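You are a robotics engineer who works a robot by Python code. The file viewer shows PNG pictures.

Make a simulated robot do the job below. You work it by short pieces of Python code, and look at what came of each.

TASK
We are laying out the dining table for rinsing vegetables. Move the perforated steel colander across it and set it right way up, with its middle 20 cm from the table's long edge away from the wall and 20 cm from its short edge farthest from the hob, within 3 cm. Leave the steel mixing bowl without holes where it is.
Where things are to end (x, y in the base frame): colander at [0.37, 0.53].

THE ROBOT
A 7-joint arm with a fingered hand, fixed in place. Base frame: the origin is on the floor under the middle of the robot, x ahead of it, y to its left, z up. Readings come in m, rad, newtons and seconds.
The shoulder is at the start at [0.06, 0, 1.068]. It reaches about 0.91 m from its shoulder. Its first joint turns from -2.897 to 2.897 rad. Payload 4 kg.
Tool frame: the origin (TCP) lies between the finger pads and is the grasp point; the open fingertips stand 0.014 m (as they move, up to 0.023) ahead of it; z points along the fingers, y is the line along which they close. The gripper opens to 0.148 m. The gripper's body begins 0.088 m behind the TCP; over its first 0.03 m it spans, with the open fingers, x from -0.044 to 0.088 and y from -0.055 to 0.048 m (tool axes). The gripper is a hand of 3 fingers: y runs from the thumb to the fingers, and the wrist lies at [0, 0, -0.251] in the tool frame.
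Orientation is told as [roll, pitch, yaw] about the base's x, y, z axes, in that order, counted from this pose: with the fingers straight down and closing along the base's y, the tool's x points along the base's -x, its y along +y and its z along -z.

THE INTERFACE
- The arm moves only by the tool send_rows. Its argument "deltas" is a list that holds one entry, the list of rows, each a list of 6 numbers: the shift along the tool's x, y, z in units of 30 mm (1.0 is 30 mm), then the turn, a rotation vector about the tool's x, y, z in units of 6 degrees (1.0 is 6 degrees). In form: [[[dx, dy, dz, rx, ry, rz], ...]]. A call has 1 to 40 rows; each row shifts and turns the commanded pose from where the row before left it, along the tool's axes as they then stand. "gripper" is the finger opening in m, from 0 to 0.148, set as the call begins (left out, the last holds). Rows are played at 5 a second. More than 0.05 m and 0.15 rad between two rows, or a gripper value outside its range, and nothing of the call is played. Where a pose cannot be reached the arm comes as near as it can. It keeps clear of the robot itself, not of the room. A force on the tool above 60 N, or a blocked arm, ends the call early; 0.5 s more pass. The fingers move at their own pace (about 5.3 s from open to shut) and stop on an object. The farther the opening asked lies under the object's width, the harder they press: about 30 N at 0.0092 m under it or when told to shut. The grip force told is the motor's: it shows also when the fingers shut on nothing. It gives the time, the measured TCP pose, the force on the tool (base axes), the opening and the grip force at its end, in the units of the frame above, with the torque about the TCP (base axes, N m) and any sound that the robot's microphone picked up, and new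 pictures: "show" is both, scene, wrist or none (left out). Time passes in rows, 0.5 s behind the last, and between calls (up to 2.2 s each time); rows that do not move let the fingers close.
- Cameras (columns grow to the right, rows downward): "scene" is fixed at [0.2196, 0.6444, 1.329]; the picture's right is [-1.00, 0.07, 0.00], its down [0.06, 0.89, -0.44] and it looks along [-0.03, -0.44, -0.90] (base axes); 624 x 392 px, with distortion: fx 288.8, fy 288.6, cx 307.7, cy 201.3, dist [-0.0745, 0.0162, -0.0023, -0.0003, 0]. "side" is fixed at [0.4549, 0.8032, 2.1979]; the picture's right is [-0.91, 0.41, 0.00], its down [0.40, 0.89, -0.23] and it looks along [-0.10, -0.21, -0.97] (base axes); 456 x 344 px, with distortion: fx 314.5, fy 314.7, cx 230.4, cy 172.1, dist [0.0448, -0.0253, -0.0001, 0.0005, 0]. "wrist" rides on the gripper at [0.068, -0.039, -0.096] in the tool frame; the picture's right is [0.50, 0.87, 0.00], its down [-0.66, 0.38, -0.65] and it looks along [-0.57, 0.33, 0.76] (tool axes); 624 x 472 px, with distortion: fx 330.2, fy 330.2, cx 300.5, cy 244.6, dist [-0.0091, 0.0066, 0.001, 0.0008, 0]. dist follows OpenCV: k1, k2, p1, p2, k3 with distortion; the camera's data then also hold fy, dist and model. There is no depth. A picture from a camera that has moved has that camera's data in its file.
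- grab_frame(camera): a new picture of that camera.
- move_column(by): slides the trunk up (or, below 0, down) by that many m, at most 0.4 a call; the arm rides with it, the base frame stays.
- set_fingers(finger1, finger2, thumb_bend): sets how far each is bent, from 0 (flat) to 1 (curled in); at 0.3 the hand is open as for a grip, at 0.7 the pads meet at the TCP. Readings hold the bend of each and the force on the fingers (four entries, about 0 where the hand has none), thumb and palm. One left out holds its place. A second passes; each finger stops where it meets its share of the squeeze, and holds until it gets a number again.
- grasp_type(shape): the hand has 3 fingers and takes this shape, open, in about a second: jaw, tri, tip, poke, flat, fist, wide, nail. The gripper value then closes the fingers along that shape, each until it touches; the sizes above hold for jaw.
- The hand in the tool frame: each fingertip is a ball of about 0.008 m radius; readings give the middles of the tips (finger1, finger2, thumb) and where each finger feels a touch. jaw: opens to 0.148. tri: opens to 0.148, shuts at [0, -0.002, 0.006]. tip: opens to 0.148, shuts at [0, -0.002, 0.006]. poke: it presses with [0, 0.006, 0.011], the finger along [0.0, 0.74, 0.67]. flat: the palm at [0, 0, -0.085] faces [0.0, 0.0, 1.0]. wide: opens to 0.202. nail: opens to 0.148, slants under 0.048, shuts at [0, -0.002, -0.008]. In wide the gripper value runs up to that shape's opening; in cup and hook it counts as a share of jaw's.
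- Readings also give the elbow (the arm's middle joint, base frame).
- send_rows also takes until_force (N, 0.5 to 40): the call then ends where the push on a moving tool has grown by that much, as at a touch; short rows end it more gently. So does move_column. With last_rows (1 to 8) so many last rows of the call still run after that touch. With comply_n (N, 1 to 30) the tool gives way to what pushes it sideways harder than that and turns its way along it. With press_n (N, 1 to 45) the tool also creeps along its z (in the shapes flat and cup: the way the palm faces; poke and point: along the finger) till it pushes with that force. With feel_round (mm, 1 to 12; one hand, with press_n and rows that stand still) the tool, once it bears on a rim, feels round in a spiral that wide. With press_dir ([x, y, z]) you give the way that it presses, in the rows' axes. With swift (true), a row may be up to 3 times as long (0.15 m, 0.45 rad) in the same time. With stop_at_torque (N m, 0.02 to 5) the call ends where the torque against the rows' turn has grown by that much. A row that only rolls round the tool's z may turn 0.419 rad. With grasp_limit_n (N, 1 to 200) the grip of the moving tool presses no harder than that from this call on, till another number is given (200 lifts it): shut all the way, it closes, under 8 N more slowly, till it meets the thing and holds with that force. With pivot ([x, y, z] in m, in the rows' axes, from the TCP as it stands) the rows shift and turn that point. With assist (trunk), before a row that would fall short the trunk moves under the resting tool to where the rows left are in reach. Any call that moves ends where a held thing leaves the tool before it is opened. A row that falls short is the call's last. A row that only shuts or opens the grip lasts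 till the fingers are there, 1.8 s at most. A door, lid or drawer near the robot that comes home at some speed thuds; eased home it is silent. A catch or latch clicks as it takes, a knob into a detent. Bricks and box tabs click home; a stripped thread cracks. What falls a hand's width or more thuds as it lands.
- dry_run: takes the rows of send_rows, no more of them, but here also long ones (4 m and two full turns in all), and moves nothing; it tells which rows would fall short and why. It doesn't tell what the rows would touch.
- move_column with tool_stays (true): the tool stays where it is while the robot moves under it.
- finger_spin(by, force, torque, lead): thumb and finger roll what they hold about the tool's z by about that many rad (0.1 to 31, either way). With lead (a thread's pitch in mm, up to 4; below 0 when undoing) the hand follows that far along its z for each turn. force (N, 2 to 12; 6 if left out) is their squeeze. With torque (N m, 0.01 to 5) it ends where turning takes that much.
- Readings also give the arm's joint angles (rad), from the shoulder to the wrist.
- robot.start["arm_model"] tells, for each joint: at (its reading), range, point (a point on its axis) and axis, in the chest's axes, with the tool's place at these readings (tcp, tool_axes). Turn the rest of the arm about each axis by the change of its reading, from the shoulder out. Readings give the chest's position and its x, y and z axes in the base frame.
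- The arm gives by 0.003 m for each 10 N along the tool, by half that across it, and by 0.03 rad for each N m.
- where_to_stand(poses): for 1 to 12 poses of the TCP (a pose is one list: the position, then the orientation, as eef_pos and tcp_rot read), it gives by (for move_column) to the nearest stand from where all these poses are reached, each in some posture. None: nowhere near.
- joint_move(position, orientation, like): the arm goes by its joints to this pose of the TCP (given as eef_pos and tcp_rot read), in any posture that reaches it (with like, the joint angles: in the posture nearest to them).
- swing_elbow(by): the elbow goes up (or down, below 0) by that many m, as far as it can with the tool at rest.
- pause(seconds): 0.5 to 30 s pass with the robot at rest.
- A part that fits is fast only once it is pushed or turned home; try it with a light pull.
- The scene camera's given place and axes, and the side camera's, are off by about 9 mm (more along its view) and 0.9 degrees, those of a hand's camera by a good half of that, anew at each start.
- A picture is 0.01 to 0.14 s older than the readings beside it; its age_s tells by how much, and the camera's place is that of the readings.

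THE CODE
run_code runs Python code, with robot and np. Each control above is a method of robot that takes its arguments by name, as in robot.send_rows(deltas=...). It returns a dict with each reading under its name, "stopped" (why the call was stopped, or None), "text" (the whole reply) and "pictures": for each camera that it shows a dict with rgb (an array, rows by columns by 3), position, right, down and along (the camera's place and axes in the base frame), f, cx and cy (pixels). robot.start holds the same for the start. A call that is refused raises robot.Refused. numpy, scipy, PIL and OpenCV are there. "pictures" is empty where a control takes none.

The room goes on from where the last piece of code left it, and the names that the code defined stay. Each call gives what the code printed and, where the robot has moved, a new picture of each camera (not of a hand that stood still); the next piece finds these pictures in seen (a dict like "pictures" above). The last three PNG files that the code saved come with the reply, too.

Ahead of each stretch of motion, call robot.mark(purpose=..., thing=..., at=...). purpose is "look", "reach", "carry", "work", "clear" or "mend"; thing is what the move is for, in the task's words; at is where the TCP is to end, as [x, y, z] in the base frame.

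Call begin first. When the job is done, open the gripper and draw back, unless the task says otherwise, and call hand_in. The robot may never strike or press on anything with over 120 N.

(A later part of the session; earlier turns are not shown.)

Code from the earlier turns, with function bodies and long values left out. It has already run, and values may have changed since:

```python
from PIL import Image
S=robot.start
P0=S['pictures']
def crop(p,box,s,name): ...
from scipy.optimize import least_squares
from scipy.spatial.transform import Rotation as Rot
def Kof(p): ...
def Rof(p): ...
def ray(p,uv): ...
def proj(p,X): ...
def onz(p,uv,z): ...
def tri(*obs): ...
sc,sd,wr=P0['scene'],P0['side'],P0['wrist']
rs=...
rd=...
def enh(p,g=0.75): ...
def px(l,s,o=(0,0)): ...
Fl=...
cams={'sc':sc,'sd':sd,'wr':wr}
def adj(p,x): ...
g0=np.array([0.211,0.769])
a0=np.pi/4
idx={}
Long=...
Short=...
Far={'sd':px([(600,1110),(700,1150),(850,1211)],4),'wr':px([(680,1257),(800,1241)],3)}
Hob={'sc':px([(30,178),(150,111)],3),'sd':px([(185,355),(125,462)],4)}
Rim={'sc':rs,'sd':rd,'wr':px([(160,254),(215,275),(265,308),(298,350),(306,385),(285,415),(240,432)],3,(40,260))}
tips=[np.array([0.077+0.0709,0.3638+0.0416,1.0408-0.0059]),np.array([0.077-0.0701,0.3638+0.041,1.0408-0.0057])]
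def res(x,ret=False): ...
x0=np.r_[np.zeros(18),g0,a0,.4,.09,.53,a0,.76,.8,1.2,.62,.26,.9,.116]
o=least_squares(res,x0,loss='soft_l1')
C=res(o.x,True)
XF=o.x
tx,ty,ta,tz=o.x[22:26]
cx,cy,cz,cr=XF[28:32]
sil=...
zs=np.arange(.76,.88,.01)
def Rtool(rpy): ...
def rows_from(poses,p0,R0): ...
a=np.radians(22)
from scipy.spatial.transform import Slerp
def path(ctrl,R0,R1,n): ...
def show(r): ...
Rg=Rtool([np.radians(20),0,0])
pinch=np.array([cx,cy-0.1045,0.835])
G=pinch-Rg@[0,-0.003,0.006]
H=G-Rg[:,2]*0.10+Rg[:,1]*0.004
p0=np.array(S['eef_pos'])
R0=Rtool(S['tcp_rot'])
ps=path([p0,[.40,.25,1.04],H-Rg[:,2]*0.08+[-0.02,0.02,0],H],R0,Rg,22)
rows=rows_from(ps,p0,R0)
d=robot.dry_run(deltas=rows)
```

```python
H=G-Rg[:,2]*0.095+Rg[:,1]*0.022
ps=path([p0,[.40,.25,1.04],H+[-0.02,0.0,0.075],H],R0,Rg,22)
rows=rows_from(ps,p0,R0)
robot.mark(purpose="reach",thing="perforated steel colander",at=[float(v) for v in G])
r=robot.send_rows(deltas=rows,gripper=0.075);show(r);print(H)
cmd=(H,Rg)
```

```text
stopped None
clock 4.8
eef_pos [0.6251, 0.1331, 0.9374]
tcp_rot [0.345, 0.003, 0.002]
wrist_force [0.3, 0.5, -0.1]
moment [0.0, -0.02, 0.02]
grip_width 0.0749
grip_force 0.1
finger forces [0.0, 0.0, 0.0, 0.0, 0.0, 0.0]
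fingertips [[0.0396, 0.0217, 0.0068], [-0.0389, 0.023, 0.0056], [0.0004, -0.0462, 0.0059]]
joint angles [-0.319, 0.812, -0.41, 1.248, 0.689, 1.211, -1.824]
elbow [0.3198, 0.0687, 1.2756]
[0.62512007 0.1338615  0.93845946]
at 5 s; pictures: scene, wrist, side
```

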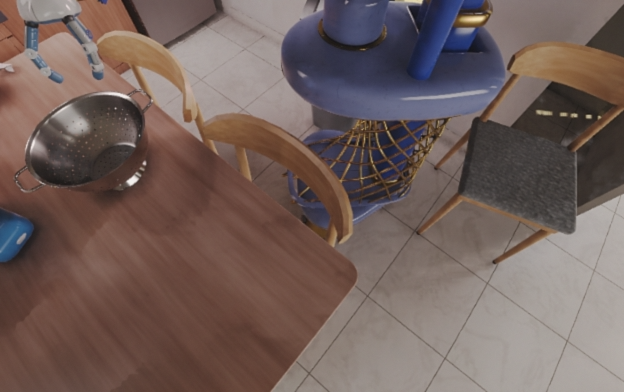

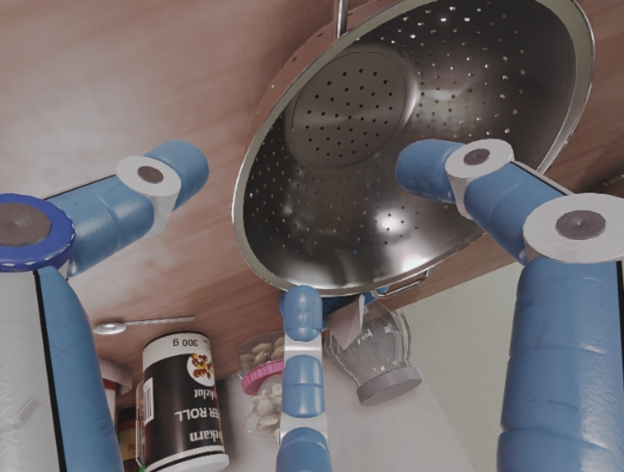

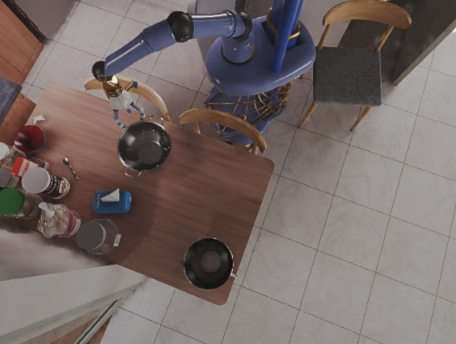

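```python
from PIL import ImageDraw
def wadj(p):
    Rw0=Rof(wr);Rw=Rof(p);T=Rw.T@Rw0
    return adj(p,np.r_[T@XF[12:15],T@XF[15:18]])
def circ(c,r,n=72):
    t=np.linspace(0,2*np.pi,n);return np.c_[c[0]+r*np.cos(t),c[1]+r*np.sin(t),np.full(n,c[2])]
def overlay(rgb,cam,sets,name,s=2,box=None):
    im=Image.fromarray(rgb).resize((rgb.shape[1]*s,rgb.shape[0]*s),Image.BICUBIC);D=ImageDraw.Draw(im)
    for X,col in sets:
        for u,v in (proj(cam,X)+.5)*s-.5: D.ellipse([u-1.5,v-1.5,u+1.5,v+1.5],fill=col)
    if box: im=im.crop([b*s for b in box])
    im.save(name)
P1=dict(seen);r1=r
w1=wadj(seen['wrist'])
tp=np.array(r['eef_pos'])+np.array(r['fingertips'])@Rtool(r['tcp_rot']).T
sets=[(circ((cx,cy,cz),cr),'lime'),(tp,'red')]
overlay(seen['wrist']['rgb'],w1,sets,'a.png',2)
overlay(seen['scene']['rgb'],C['sc'],sets,'b.png',5,(0,0,180,210))
```

```text
at 5 s; pictures: a.png, b.png
```

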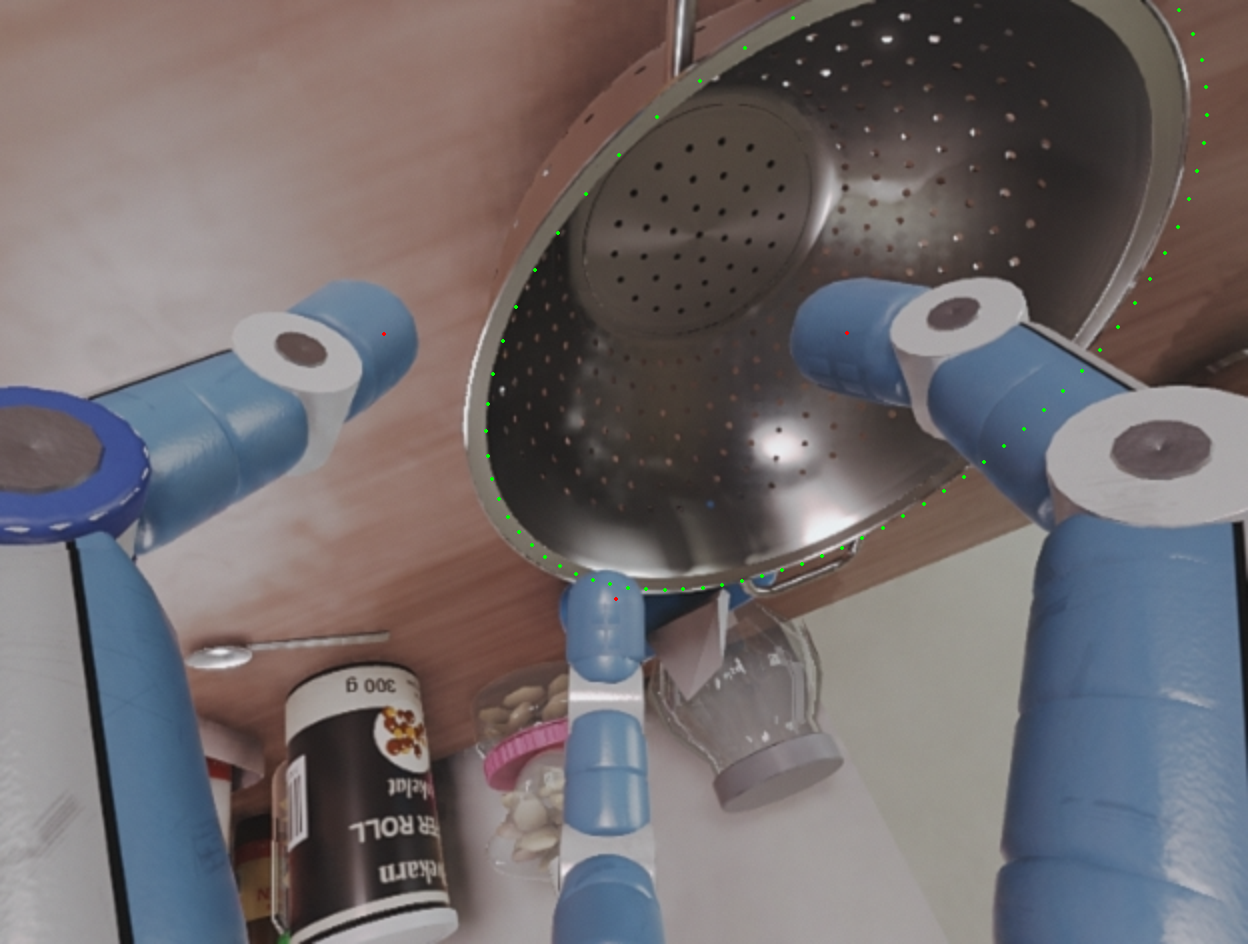

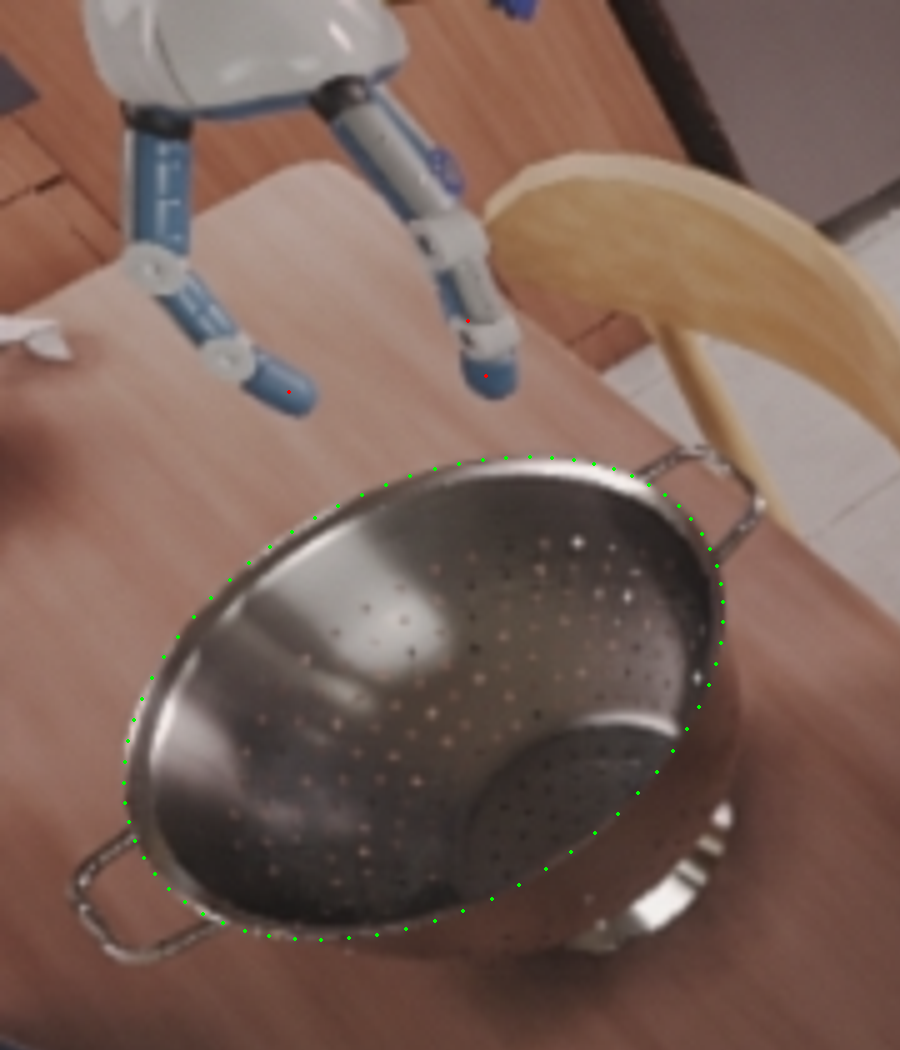

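```python
rw=px([(800,0),(740,33),(660,92),(600,148),(540,222),(495,305),(470,380),(463,440),(478,505),(520,555),(570,582),(680,595),(790,568),(900,515),(965,468),(1110,318),(1160,230),(1187,140),(1188,70),(1160,5)],2)
tipw=px([(847,333),(606,599),(374,333)],2)
tips_sc=px([(493,376),(295,395)],5)
def res2(x):
    r=list(res(x));Cc=res(x,True)
    p=P1['wrist'];T=Rof(p).T@Rof(wr);w=adj(p,np.r_[T@x[12:15],T@x[15:18]])
    for uv in rw:
        X=onz(w,uv,x[30]); r.append((np.hypot(X[0]-x[28],X[1]-x[29])-x[31])/(np.linalg.norm(X-w['position'])/200))
    r+=list(((proj(w,tp)-tipw)/3).ravel())+list(((proj(Cc['sc'],tp[:2])-tips_sc)/.8).ravel())
    return np.array(r)
o=least_squares(res2,XF,loss='soft_l1');print(o.x[:18].reshape(3,6).round(4),o.x[18:].round(4));print(o.fun[-30:].round(1))
XF=o.x;C=res(XF,True);cx,cy,cz,cr=XF[28:32];tx,ty,ta,tz=XF[22:26]
tgt=np.array([tx,ty])+.2*np.array([np.cos(ta),np.sin(ta)])+.2*np.array([np.sin(ta),-np.cos(ta)]);print(tgt)
w1=wadj(P1['wrist'])
print('inner',[np.hypot(*(onz(w1,uv,cz)[:2]-[cx,cy])).round(4) for uv in px([(487,430),(1152,120),(680,577),(620,155)],2)])
print('handle root',onz(w1,px((680,72),2),cz))
```

```text
[[-0.0027 -0.0024 -0.011   0.0094  0.0045 -0.0105]
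 [ 0.0045  0.0043  0.0092 -0.0005 -0.0014 -0.0029]
 [ 0.0005  0.0013 -0.0015  0.0058 -0.0028 -0.0011]] [0.216  0.7753 0.7843 0.4005 0.093  0.5307 0.7874 0.7513 0.6967 1.2094
 0.6296 0.2474 0.8749 0.1206]
[ 0.2  0.3  0.   0.1 -0.1 -0.7 -0.5  0.2  0.5  0.   0.1  1.5  0.7  0.3
 -1.2 -0.9 -0.6 -0.   0.5  0.7 -0.6 -0.3  1.   0.1  0.3  0.2 -0.2  0.4
  0.1 -0.4]
[0.37587139 0.53126698]
inner [np.float64(0.1139), np.float64(0.1115), np.float64(0.1078), np.float64(0.1162)]
handle root [0.57254424 0.14034172 0.87490218]
at 5 s; pictures: none, as the robot has not moved
```

```python
pinch=np.array([cx,cy-0.1055,cz-0.042]); G=pinch-Rg@[0,-0.003,0.006]
ps=path([H,G-Rg[:,2]*0.035+Rg[:,1]*0.012,G],Rg,Rg,9)
robot.mark(purpose="reach",thing="perforated steel colander",at=[float(v) for v in G])
r=robot.send_rows(deltas=rows_from(ps,*cmd),gripper=0.06);show(r);cmd=(G,Rg);print(G)
if r['stopped'] is None and np.linalg.norm(r['wrist_force'])<4:
    r=robot.send_rows(deltas=[[[0]*6]*6],gripper=0.0);show(r)
```

```text
stopped None
clock 7.0
eef_pos [0.6304, 0.1404, 0.8399]
tcp_rot [0.343, -0.001, 0.005]
wrist_force [-0.5, 0.8, 0.4]
moment [-0.03, -0.05, 0.04]
grip_width 0.0582
grip_force 0.0
finger forces [0.0, 0.8, 0.0, 0.1, 0.0, 0.0]
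fingertips [[0.0329, 0.0182, 0.006], [-0.0332, 0.0199, 0.0063], [0.0, -0.0385, 0.006]]
joint angles [-0.307, 0.965, -0.367, 1.274, 0.764, 1.045, -1.911]
elbow [0.347, 0.0768, 1.2299]
[0.62962777 0.14266607 0.8395664 ]
stopped None
clock 11.1
eef_pos [0.6306, 0.141, 0.8413]
tcp_rot [0.341, -0.001, 0.005]
wrist_force [-0.3, -0.1, 0.3]
moment [-0.08, -0.04, -0.01]
grip_width 0.002
grip_force 29.5
finger forces [0.2, 0.0, 0.1, 0.0, 29.9, 0.0]
fingertips [[0.0068, 0.0053, 0.0045], [-0.0041, 0.0064, 0.0048], [-0.0002, -0.007, 0.0049]]
joint angles [-0.309, 0.965, -0.367, 1.272, 0.761, 1.047, -1.906]
elbow [0.3489, 0.0798, 1.2303]
at 11 s; pictures: scene, wrist, side
```

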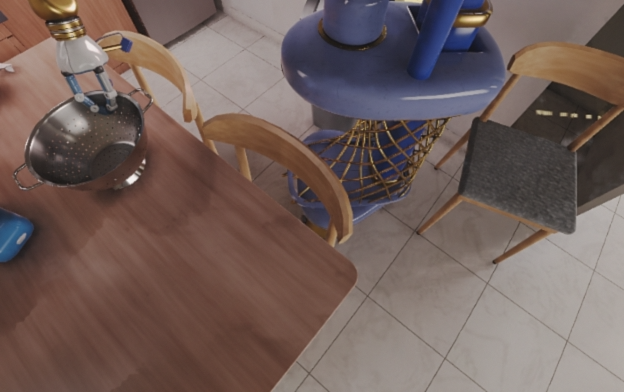

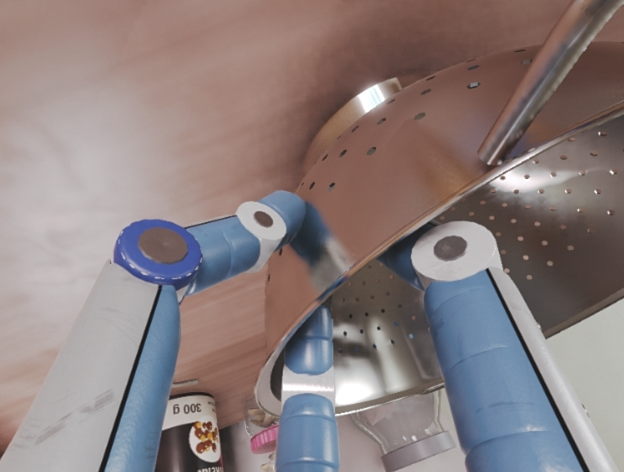

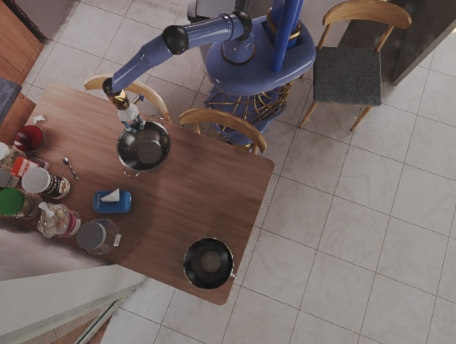

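```python
print(r['text']);P2=dict(seen);r2=r
tp2=np.array(r['eef_pos'])+np.array(r['fingertips'])@Rtool(r['tcp_rot']).T
sets=[(circ((cx,cy,cz),cr),'lime'),(tp2,'red')]
overlay(seen['wrist']['rgb'],wadj(seen['wrist']),sets,'a.png',2)
overlay(seen['scene']['rgb'],C['sc'],sets,'b.png',6,(0,40,180,210))
```

```text
clock: 11.1
eef_pos: [0.6306, 0.141, 0.8413]
tcp_rot: [0.341, -0.001, 0.005]
wrist_force: [-0.3, -0.1, 0.3]
mean force: [0.08, 0.61, 0.28]
moment: [-0.08, -0.04, -0.01]
grip_width: 0.002
grip_force: 29.5
shape: jaw
bend: [0.71, 0.71, 0.7]
finger forces: [0.2, 0.0, 0.1, 0.0, 29.9, 0.0]
fingertips: [[0.0068, 0.0053, 0.0045], [-0.0041, 0.0064, 0.0048], [-0.0002, -0.007, 0.0049]]
touch: [-, -, [0.0006, -0.0033, 0.0061]]
joint angles: [-0.309, 0.965, -0.367, 1.272, 0.761, 1.047, -1.906]
elbow: [0.3489, 0.0798, 1.2303]
joints allow a turn about the tool's z of: [5.061, -2.094]
trunk travel left (down, up): [-0.503, 0.087]
chest position: [0.0001, -0.0003, 1.068]
chest axes: [[1.0, 0.0001, -0.0003], [-0.0001, 1.0, -0.0002], [0.0003, 0.0002, 1.0]]
at 11 s; pictures: a.png, b.png
```

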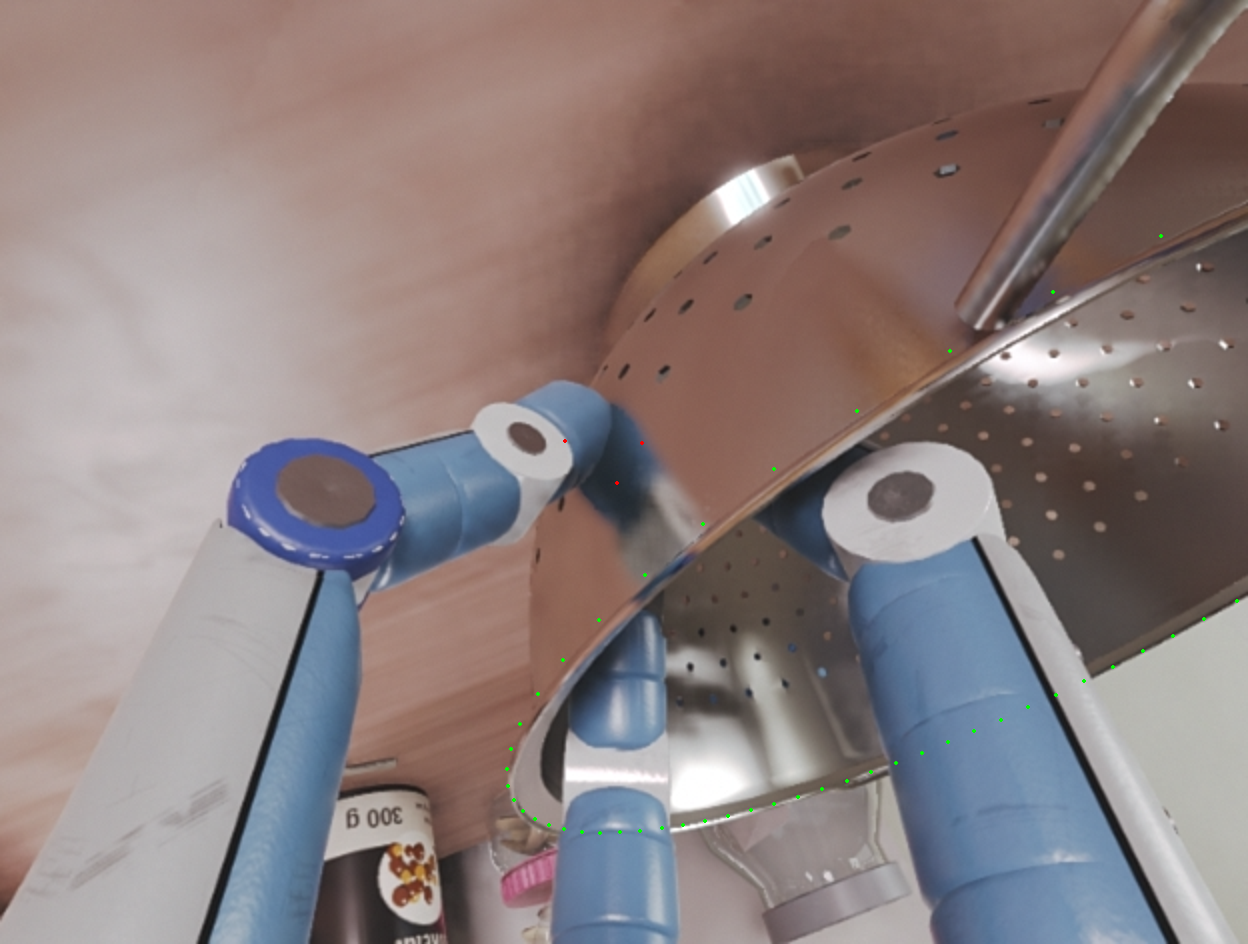

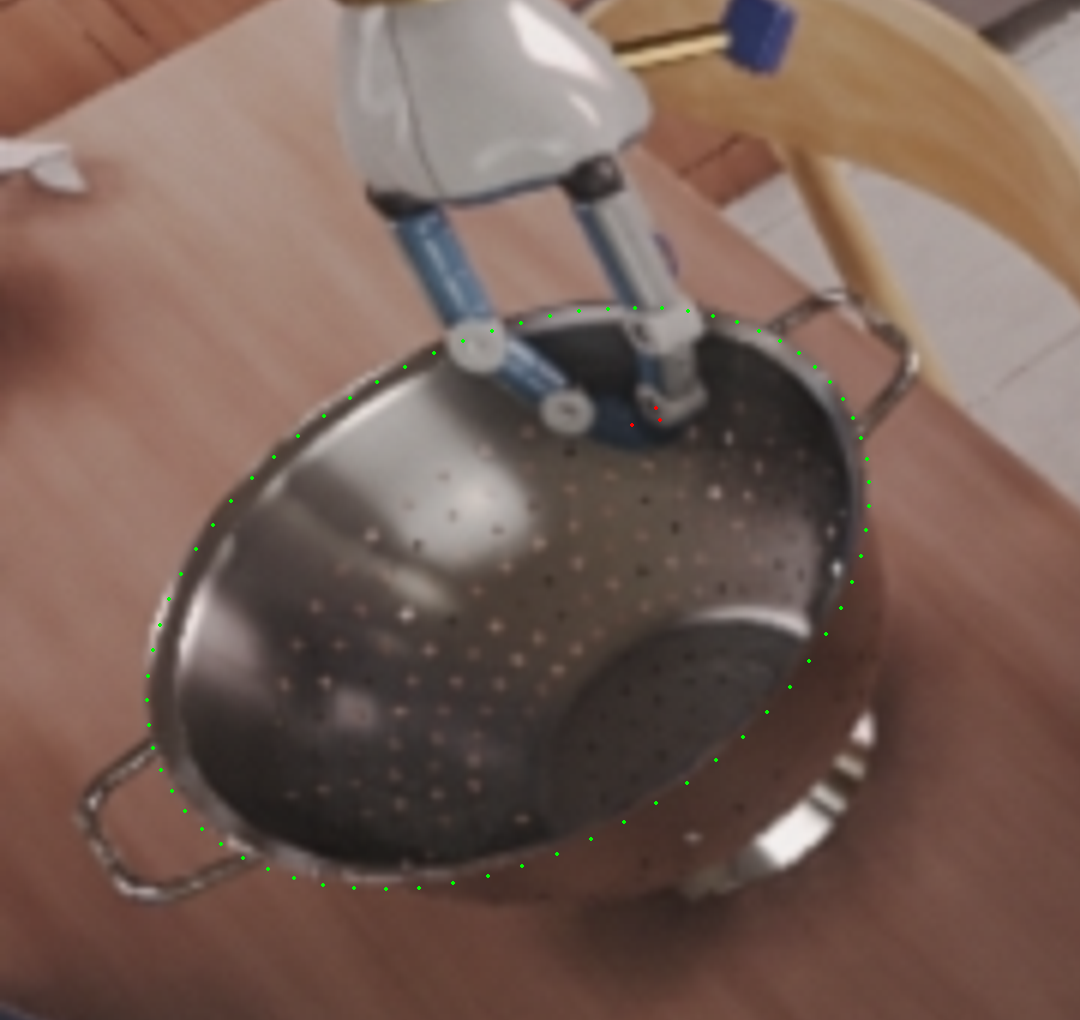

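```python
T=np.array([0.373,0.5305])
off=G[:2]-[cx+0.002,cy-0.001]
Pl=np.r_[T+off,G[2]]
robot.mark(purpose="carry",thing="perforated steel colander",at=[float(v) for v in Pl])
L=G+[-0.008,0.008,0.05]
ps=path([G,G+[0,0,.035],L],Rg,Rg,7)
r=robot.send_rows(deltas=rows_from(ps,*cmd));print(r['text']);cmd=(L,Rg)
```

```text
clock: 13.0
eef_pos: [0.6223, 0.1502, 0.8911]
tcp_rot: [0.35, 0.003, 0.0]
wrist_force: [0.5, 0.1, -3.8]
moment: [-0.4, -0.02, 0.03]
grip_width: 0.0017
grip_force: 30.4
shape: jaw
bend: [0.71, 0.71, 0.7]
finger forces: [3.2, 2.7, 0.1, 0.0, 33.1, 0.0]
fingertips: [[0.0068, 0.0053, 0.0045], [-0.0041, 0.0064, 0.0048], [-0.0002, -0.007, 0.0049]]
touch: [[0.0321, 0.013, -0.0307], [-0.0324, 0.0118, -0.0308], [0.0002, -0.0034, 0.0058]]
joint angles: [-0.333, 0.864, -0.375, 1.299, 0.719, 1.107, -1.848]
elbow: [0.3272, 0.0788, 1.26]
joints allow a turn about the tool's z of: [5.061, -2.094]
trunk travel left (down, up): [-0.503, 0.087]
chest position: [0.0001, -0.0003, 1.068]
chest axes: [[1.0, 0.0, -0.0003], [0.0, 1.0, -0.0002], [0.0003, 0.0002, 1.0]]
at 13 s; pictures: scene, wrist, side
```

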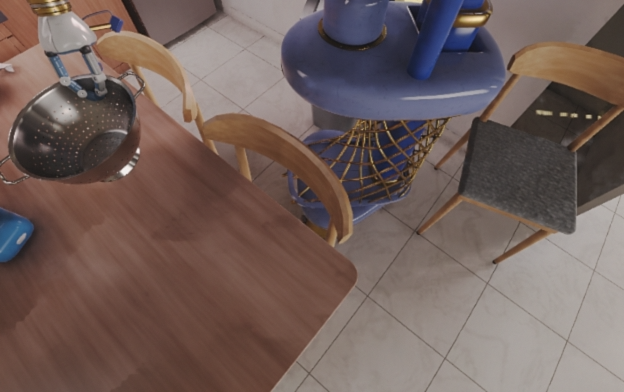

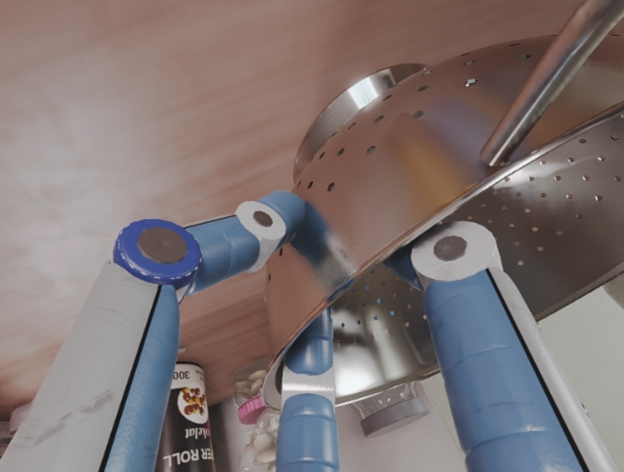

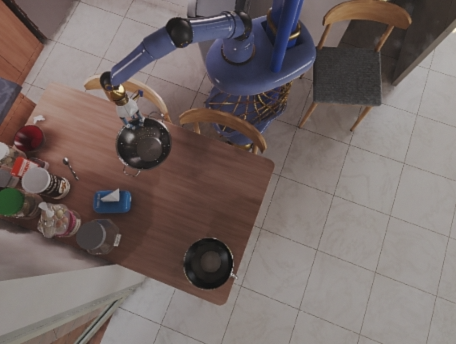

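```python
P3=dict(seen);r3=r
dl=np.array(r['eef_pos'])-np.array(r2['eef_pos'])
pv=np.array(r['eef_pos'])+Rg@[0,-0.003,0.006]
sets=[]
for a,col in((0,'lime'),(-4,'red'),(-8,'cyan')):
    X=circ((cx+.002,cy-.001,cz),cr)+dl
    sets.append((pv+Rot.from_euler('x',a,degrees=True).apply(X-pv),col))
overlay(seen['wrist']['rgb'],wadj(seen['wrist']),sets,'a.png',2)
overlay(seen['scene']['rgb'],C['sc'],sets,'b.png',6,(0,40,180,210))
```

```text
at 13 s; pictures: a.png, b.png
```

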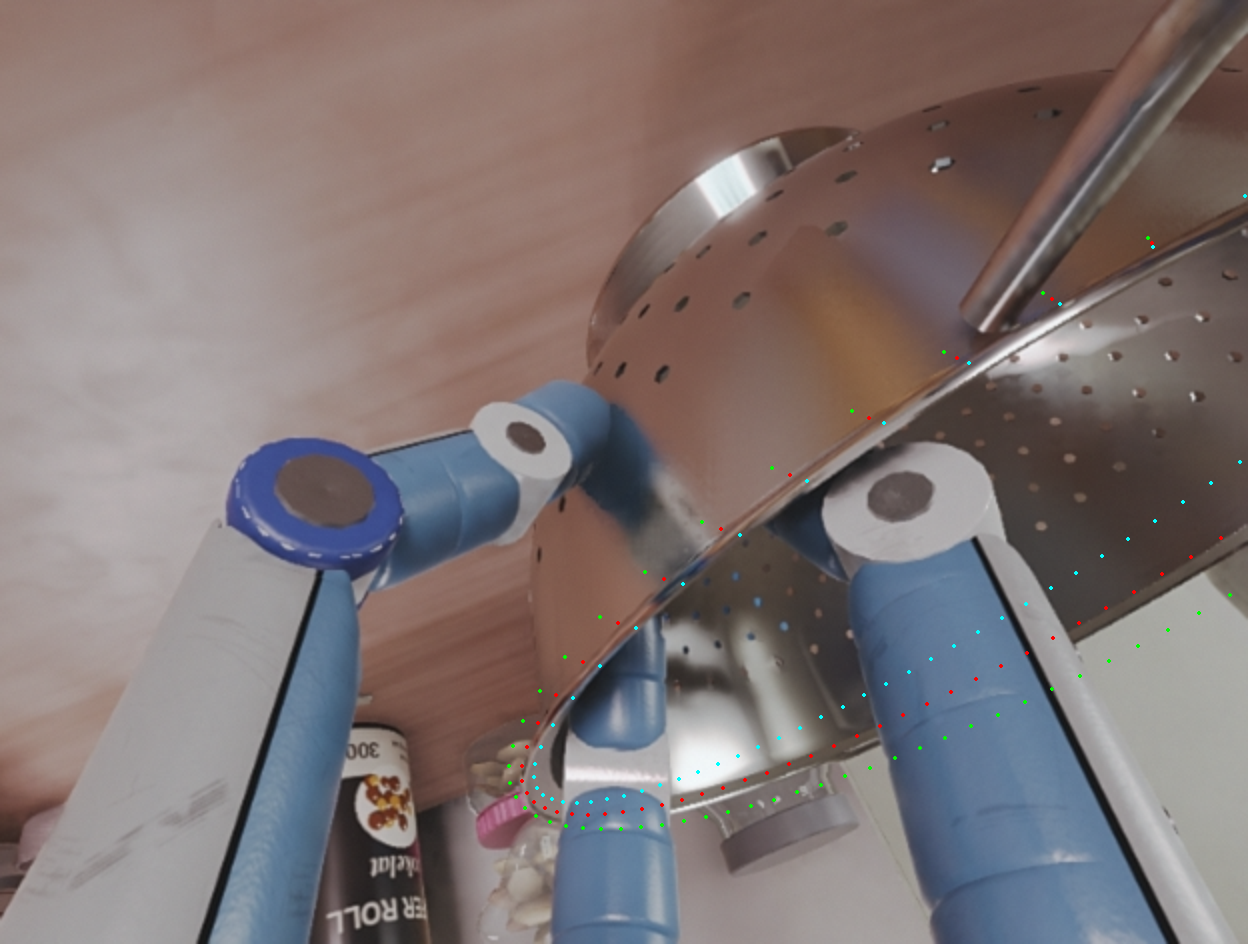

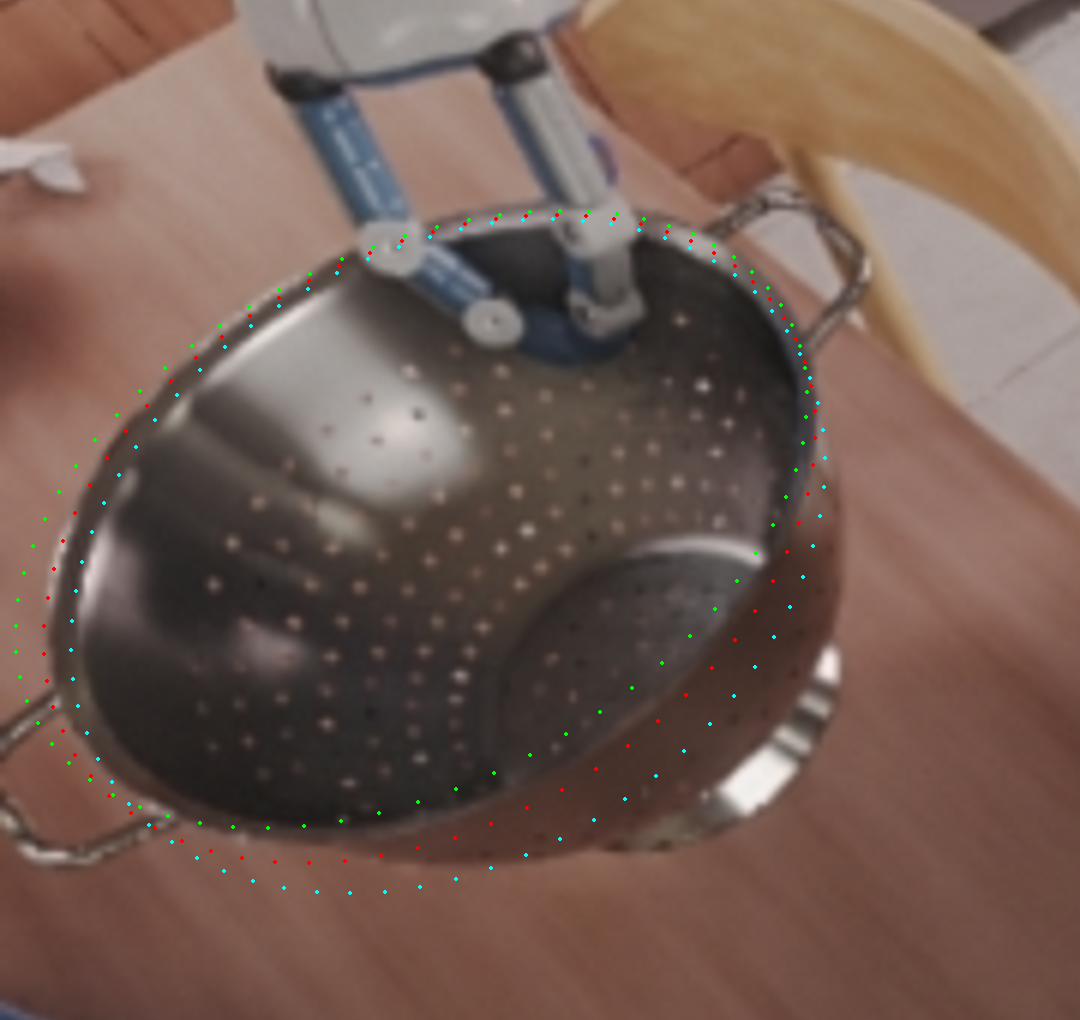

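```python
Rp=Rtool([np.radians(22.5),0,0])
A=Pl+[0,0,0.012]
ps=path([L,L+[-0.12,0.12,0.015],Pl+[0.0,0.0,0.075],Pl+[0,0,0.06],A],Rg,Rp,18)
robot.mark(purpose="carry",thing="perforated steel colander",at=[float(v) for v in Pl])
r=robot.send_rows(deltas=rows_from(ps,*cmd),show='none');show(r);cmd=(A,Rp)
if r['stopped'] is None:
    ps=[(A-[0,0,0.002*i],Rp) for i in range(1,8)]
    r=robot.send_rows(deltas=rows_from(ps,*cmd),until_force=3.5);print(r['text'])
```

```text
stopped None
clock 17.1
eef_pos [0.3728, 0.4261, 0.8509]
tcp_rot [0.392, 0.0, 0.002]
wrist_force [0.5, 0.1, -3.2]
moment [-0.36, -0.01, 0.01]
grip_width 0.0018
grip_force 29.3
finger forces [3.0, 3.3, 0.1, 0.0, 33.2, 0.0]
fingertips [[0.0068, 0.0053, 0.0045], [-0.0041, 0.0064, 0.0048], [-0.0002, -0.006, 0.0055]]
joint angles [-1.005, 0.648, -0.248, 1.854, 0.902, 0.532, -1.51]
elbow [0.1895, 0.1893, 1.3165]
clock: 19.3
eef_pos: [0.3726, 0.4264, 0.8379]
tcp_rot: [0.398, -0.001, 0.001]
wrist_force: [-0.7, -0.3, -2.2]
moment: [-0.22, -0.03, 0.04]
grip_width: 0.0017
grip_force: 29.6
shape: jaw
bend: [0.71, 0.71, 0.7]
finger forces: [1.3, 1.7, 0.0, 0.1, 32.9, 0.0]
fingertips: [[0.0068, 0.0053, 0.0045], [-0.0041, 0.0054, 0.005], [-0.0002, -0.006, 0.0055]]
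touch: [[0.0332, 0.0122, -0.0309], [-0.0336, 0.0119, -0.0314], [0.0002, -0.0025, 0.0051]]
joint angles: [-0.977, 0.672, -0.213, 1.859, 0.934, 0.499, -1.553]
elbow: [0.1965, 0.193, 1.3097]
joints allow a turn about the tool's z of: [4.712, -3.142]
trunk travel left (down, up): [-0.503, 0.087]
chest position: [-0.0001, -0.0002, 1.0679]
chest axes: [[1.0, 0.0, -0.0001], [0.0, 1.0, -0.0003], [0.0001, 0.0003, 1.0]]
stopped in row 7: the force on the tool changed by as much as was asked; the commanded pose now lies on the row's line, as far along as the tool got
at 19 s; pictures: scene, wrist, side
```

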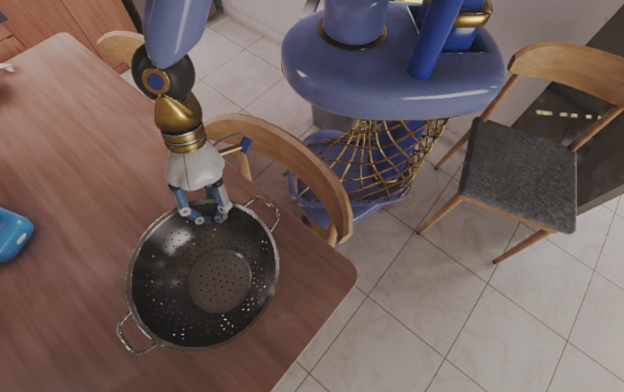

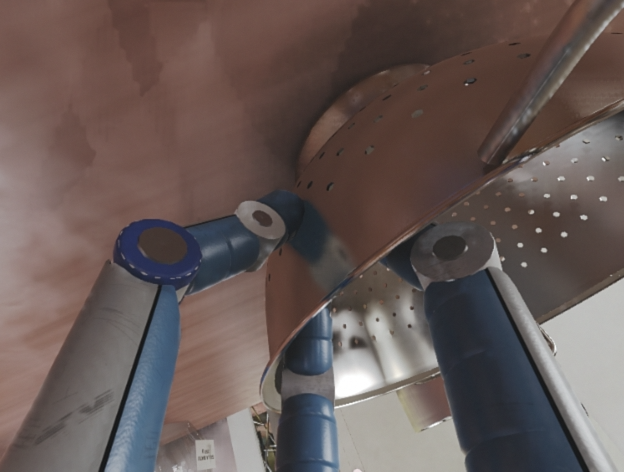

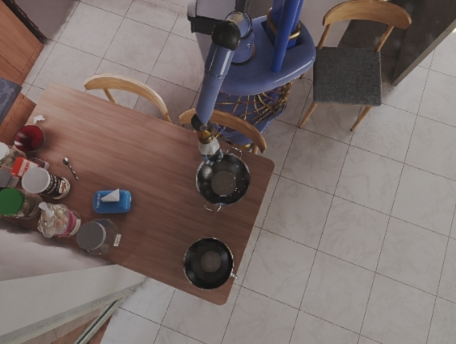

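```python
r4=r
sets=[(circ((.37,.53,cz),cr),'lime'),(np.array([[.37,.53,tz+.018]]),'red')]
overlay(enh(seen['scene']),C['sc'],sets,'b.png',4,(90,150,380,392))
```

```text
at 19 s; pictures: b.png
```

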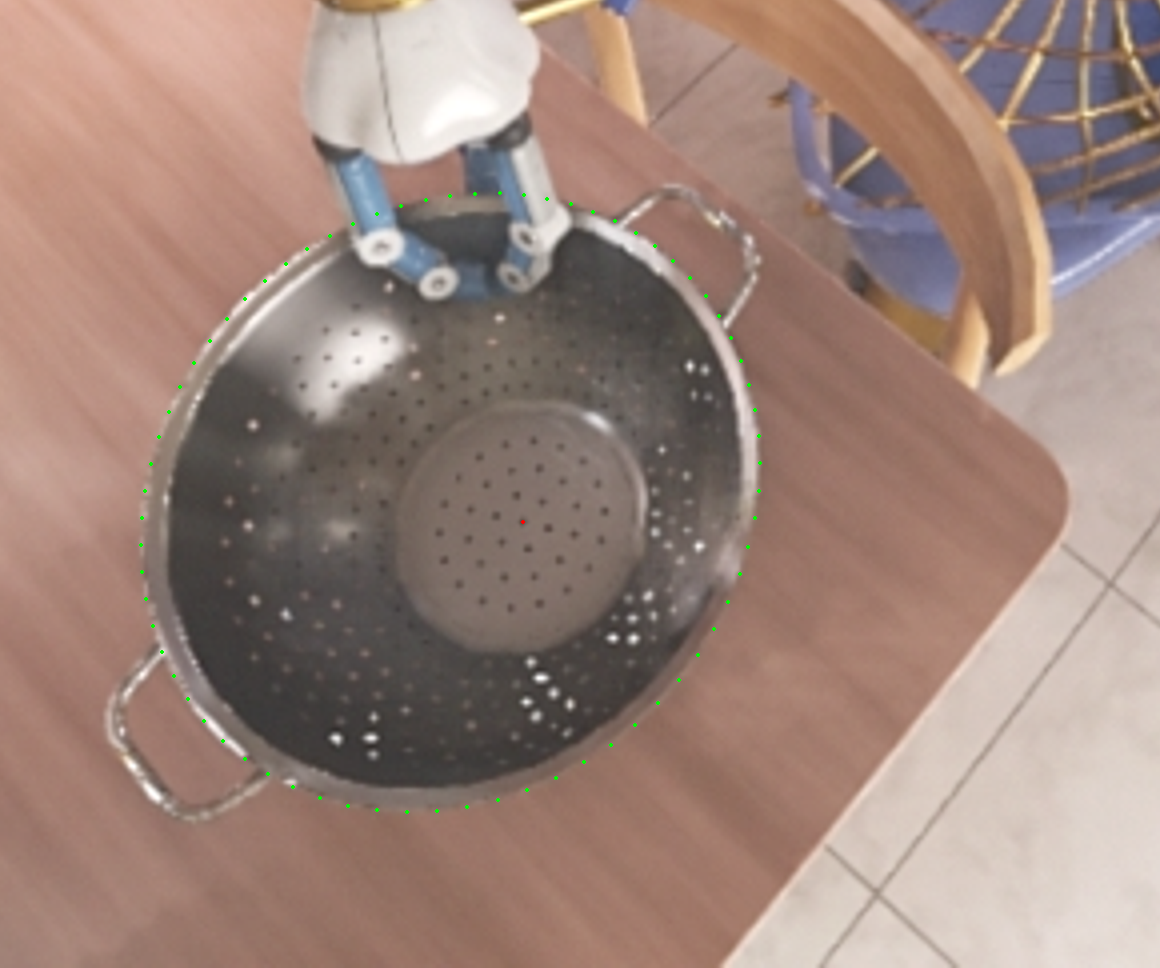

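```python
Pc=np.r_[Pl[:2],r4['eef_pos'][2]]
E=Pc+[0,-0.04,0.17]
robot.mark(purpose="clear",thing="perforated steel colander",at=[float(v) for v in E])
ps=[(Pc+np.array([0,0.007,0])*(i/9)**1.6,Rp) for i in range(1,10)]
Q=ps[-1][0]
ps+=path([Q,Q-Rp[:,2]*0.05+Rp[:,1]*0.012,E],Rp,Rp,11)
r=robot.send_rows(deltas=rows_from(ps,Pc,Rp),gripper=0.07);print(r['text'])
overlay(enh(seen['scene']),C['sc'],sets,'b.png',4,(90,150,380,392))
Image.fromarray(np.hstack([P0['side']['rgb'][60:320,:300],seen['side']['rgb'][60:320,:300]])).resize((1800,780),Image.BICUBIC).save('c.png')
```

```text
clock: 25.0
eef_pos: [0.3708, 0.3845, 1.0082]
tcp_rot: [0.392, -0.001, 0.001]
wrist_force: [-0.1, -0.1, -0.7]
moment: [-0.01, 0.02, -0.01]
grip_width: 0.0705
grip_force: 0.1
shape: jaw
bend: [0.51, 0.51, 0.51]
finger forces: [0.0, 0.0, 0.1, 0.0, 0.1, 0.0]
fingertips: [[0.0364, 0.0204, 0.0062], [-0.0375, 0.021, 0.0059], [-0.0004, -0.043, 0.0059]]
joint angles: [-1.115, 0.314, -0.44, 1.841, 0.59, 0.834, -1.225]
elbow: [0.1347, 0.1136, 1.3769]
joints allow a turn about the tool's z of: [4.538, -1.92]
trunk travel left (down, up): [-0.503, 0.087]
chest position: [-0.0002, -0.0003, 1.0681]
chest axes: [[1.0, 0.0, 0.0], [0.0, 1.0, -0.0002], [0.0, 0.0002, 1.0]]
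at 25 s; pictures: scene, wrist, side, b.png, c.png
```

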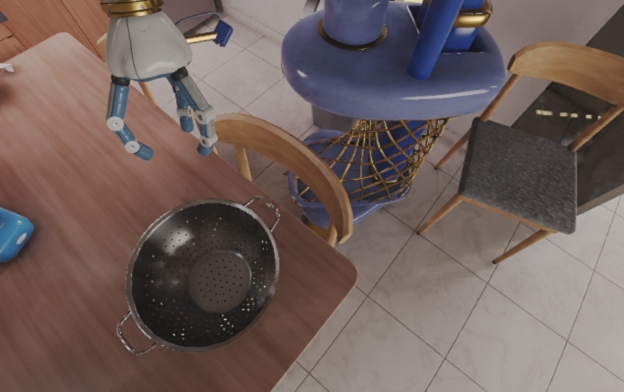

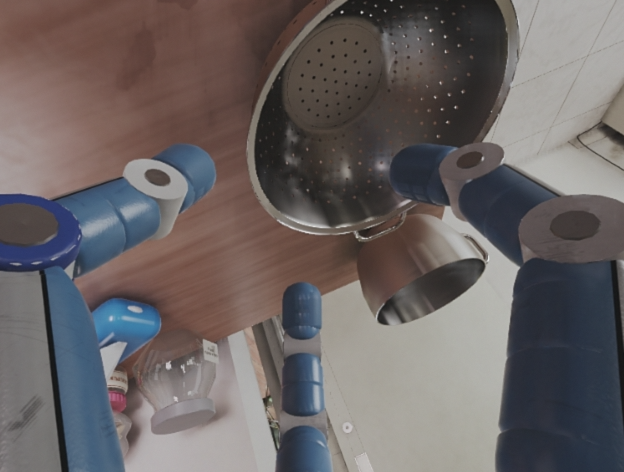

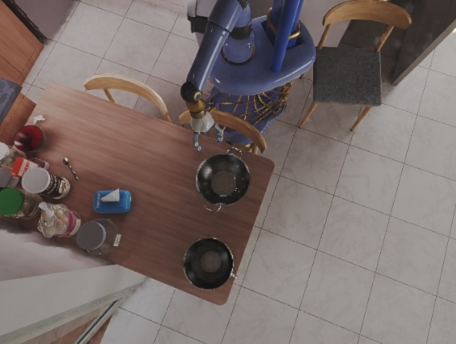

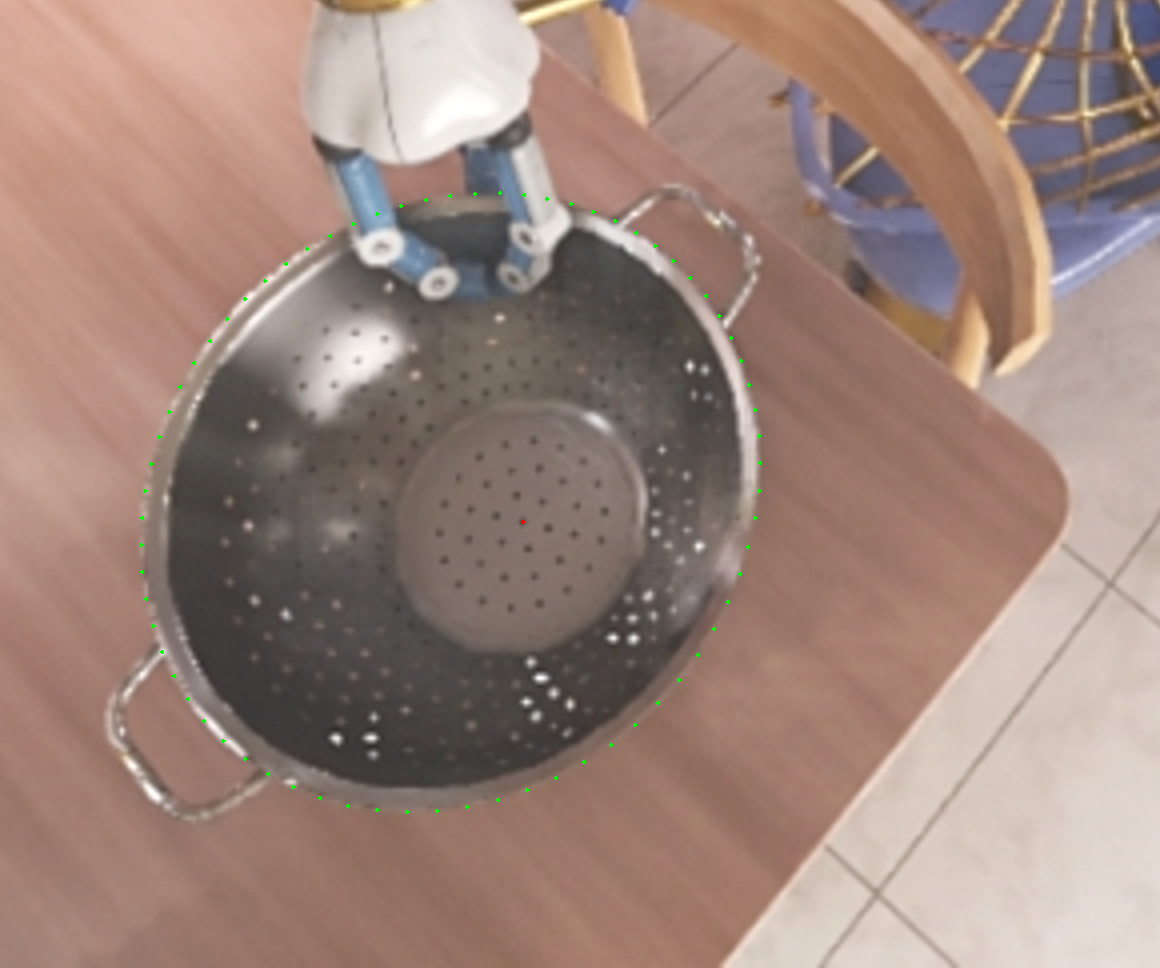

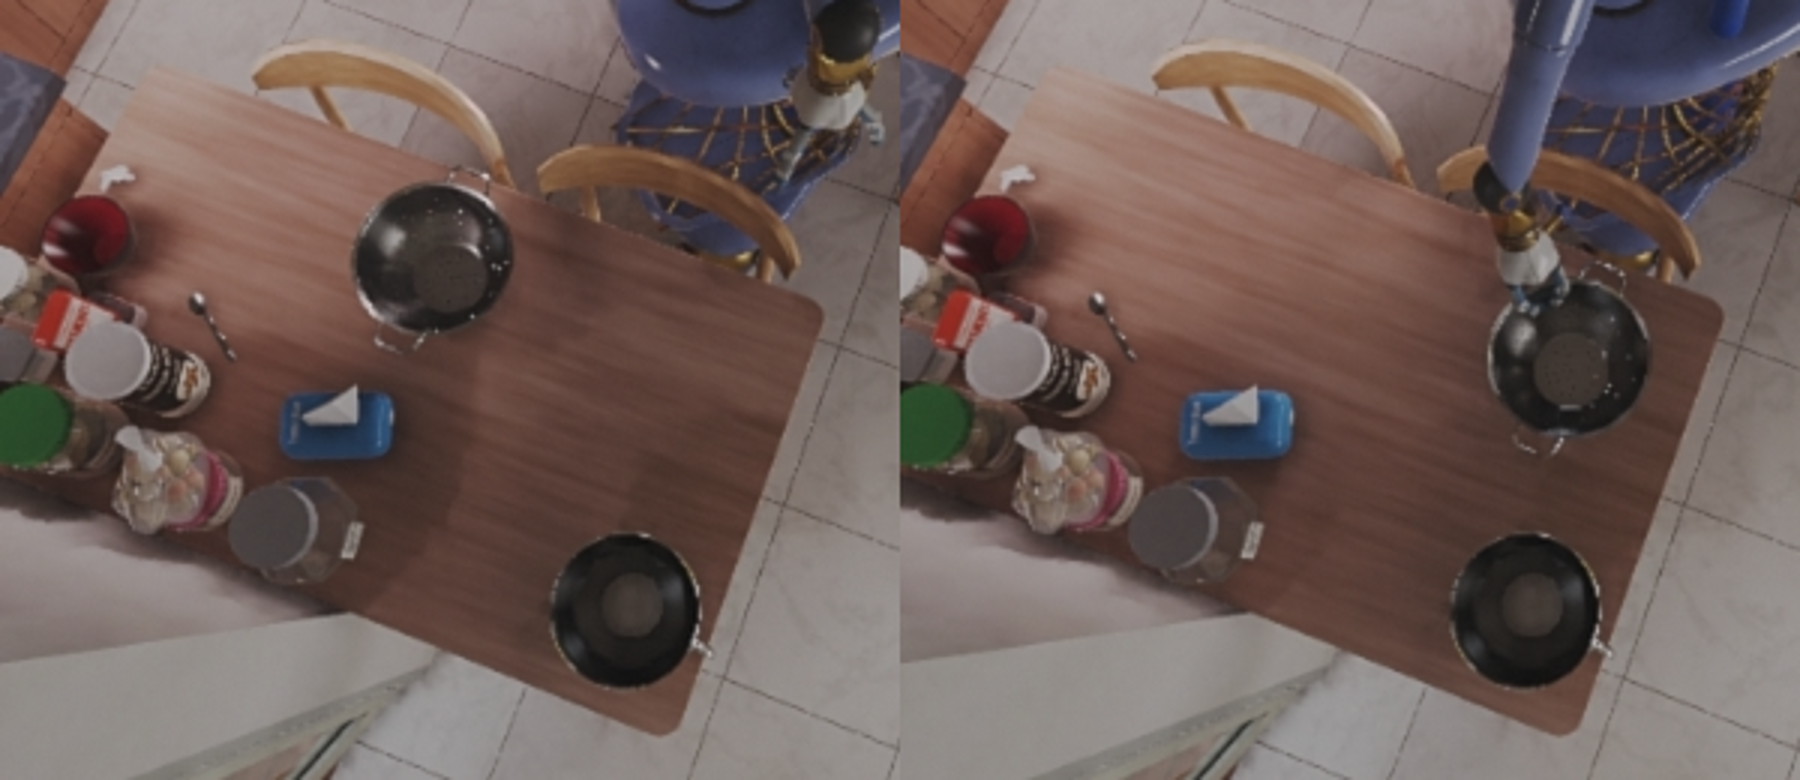

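```python
overlay(enh(seen['scene']),C['sc'],sets,'b.png',4,(90,150,380,392))
overlay(seen['wrist']['rgb'],wadj(seen['wrist']),sets,'a.png',2)
d=np.array([.37-tx,.53-ty]);print(d@[np.cos(ta),np.sin(ta)],d@[np.sin(ta),-np.cos(ta)])
```

```text
0.1949589101426095 0.19673414083257204
at 25 s; pictures: b.png, a.png
```

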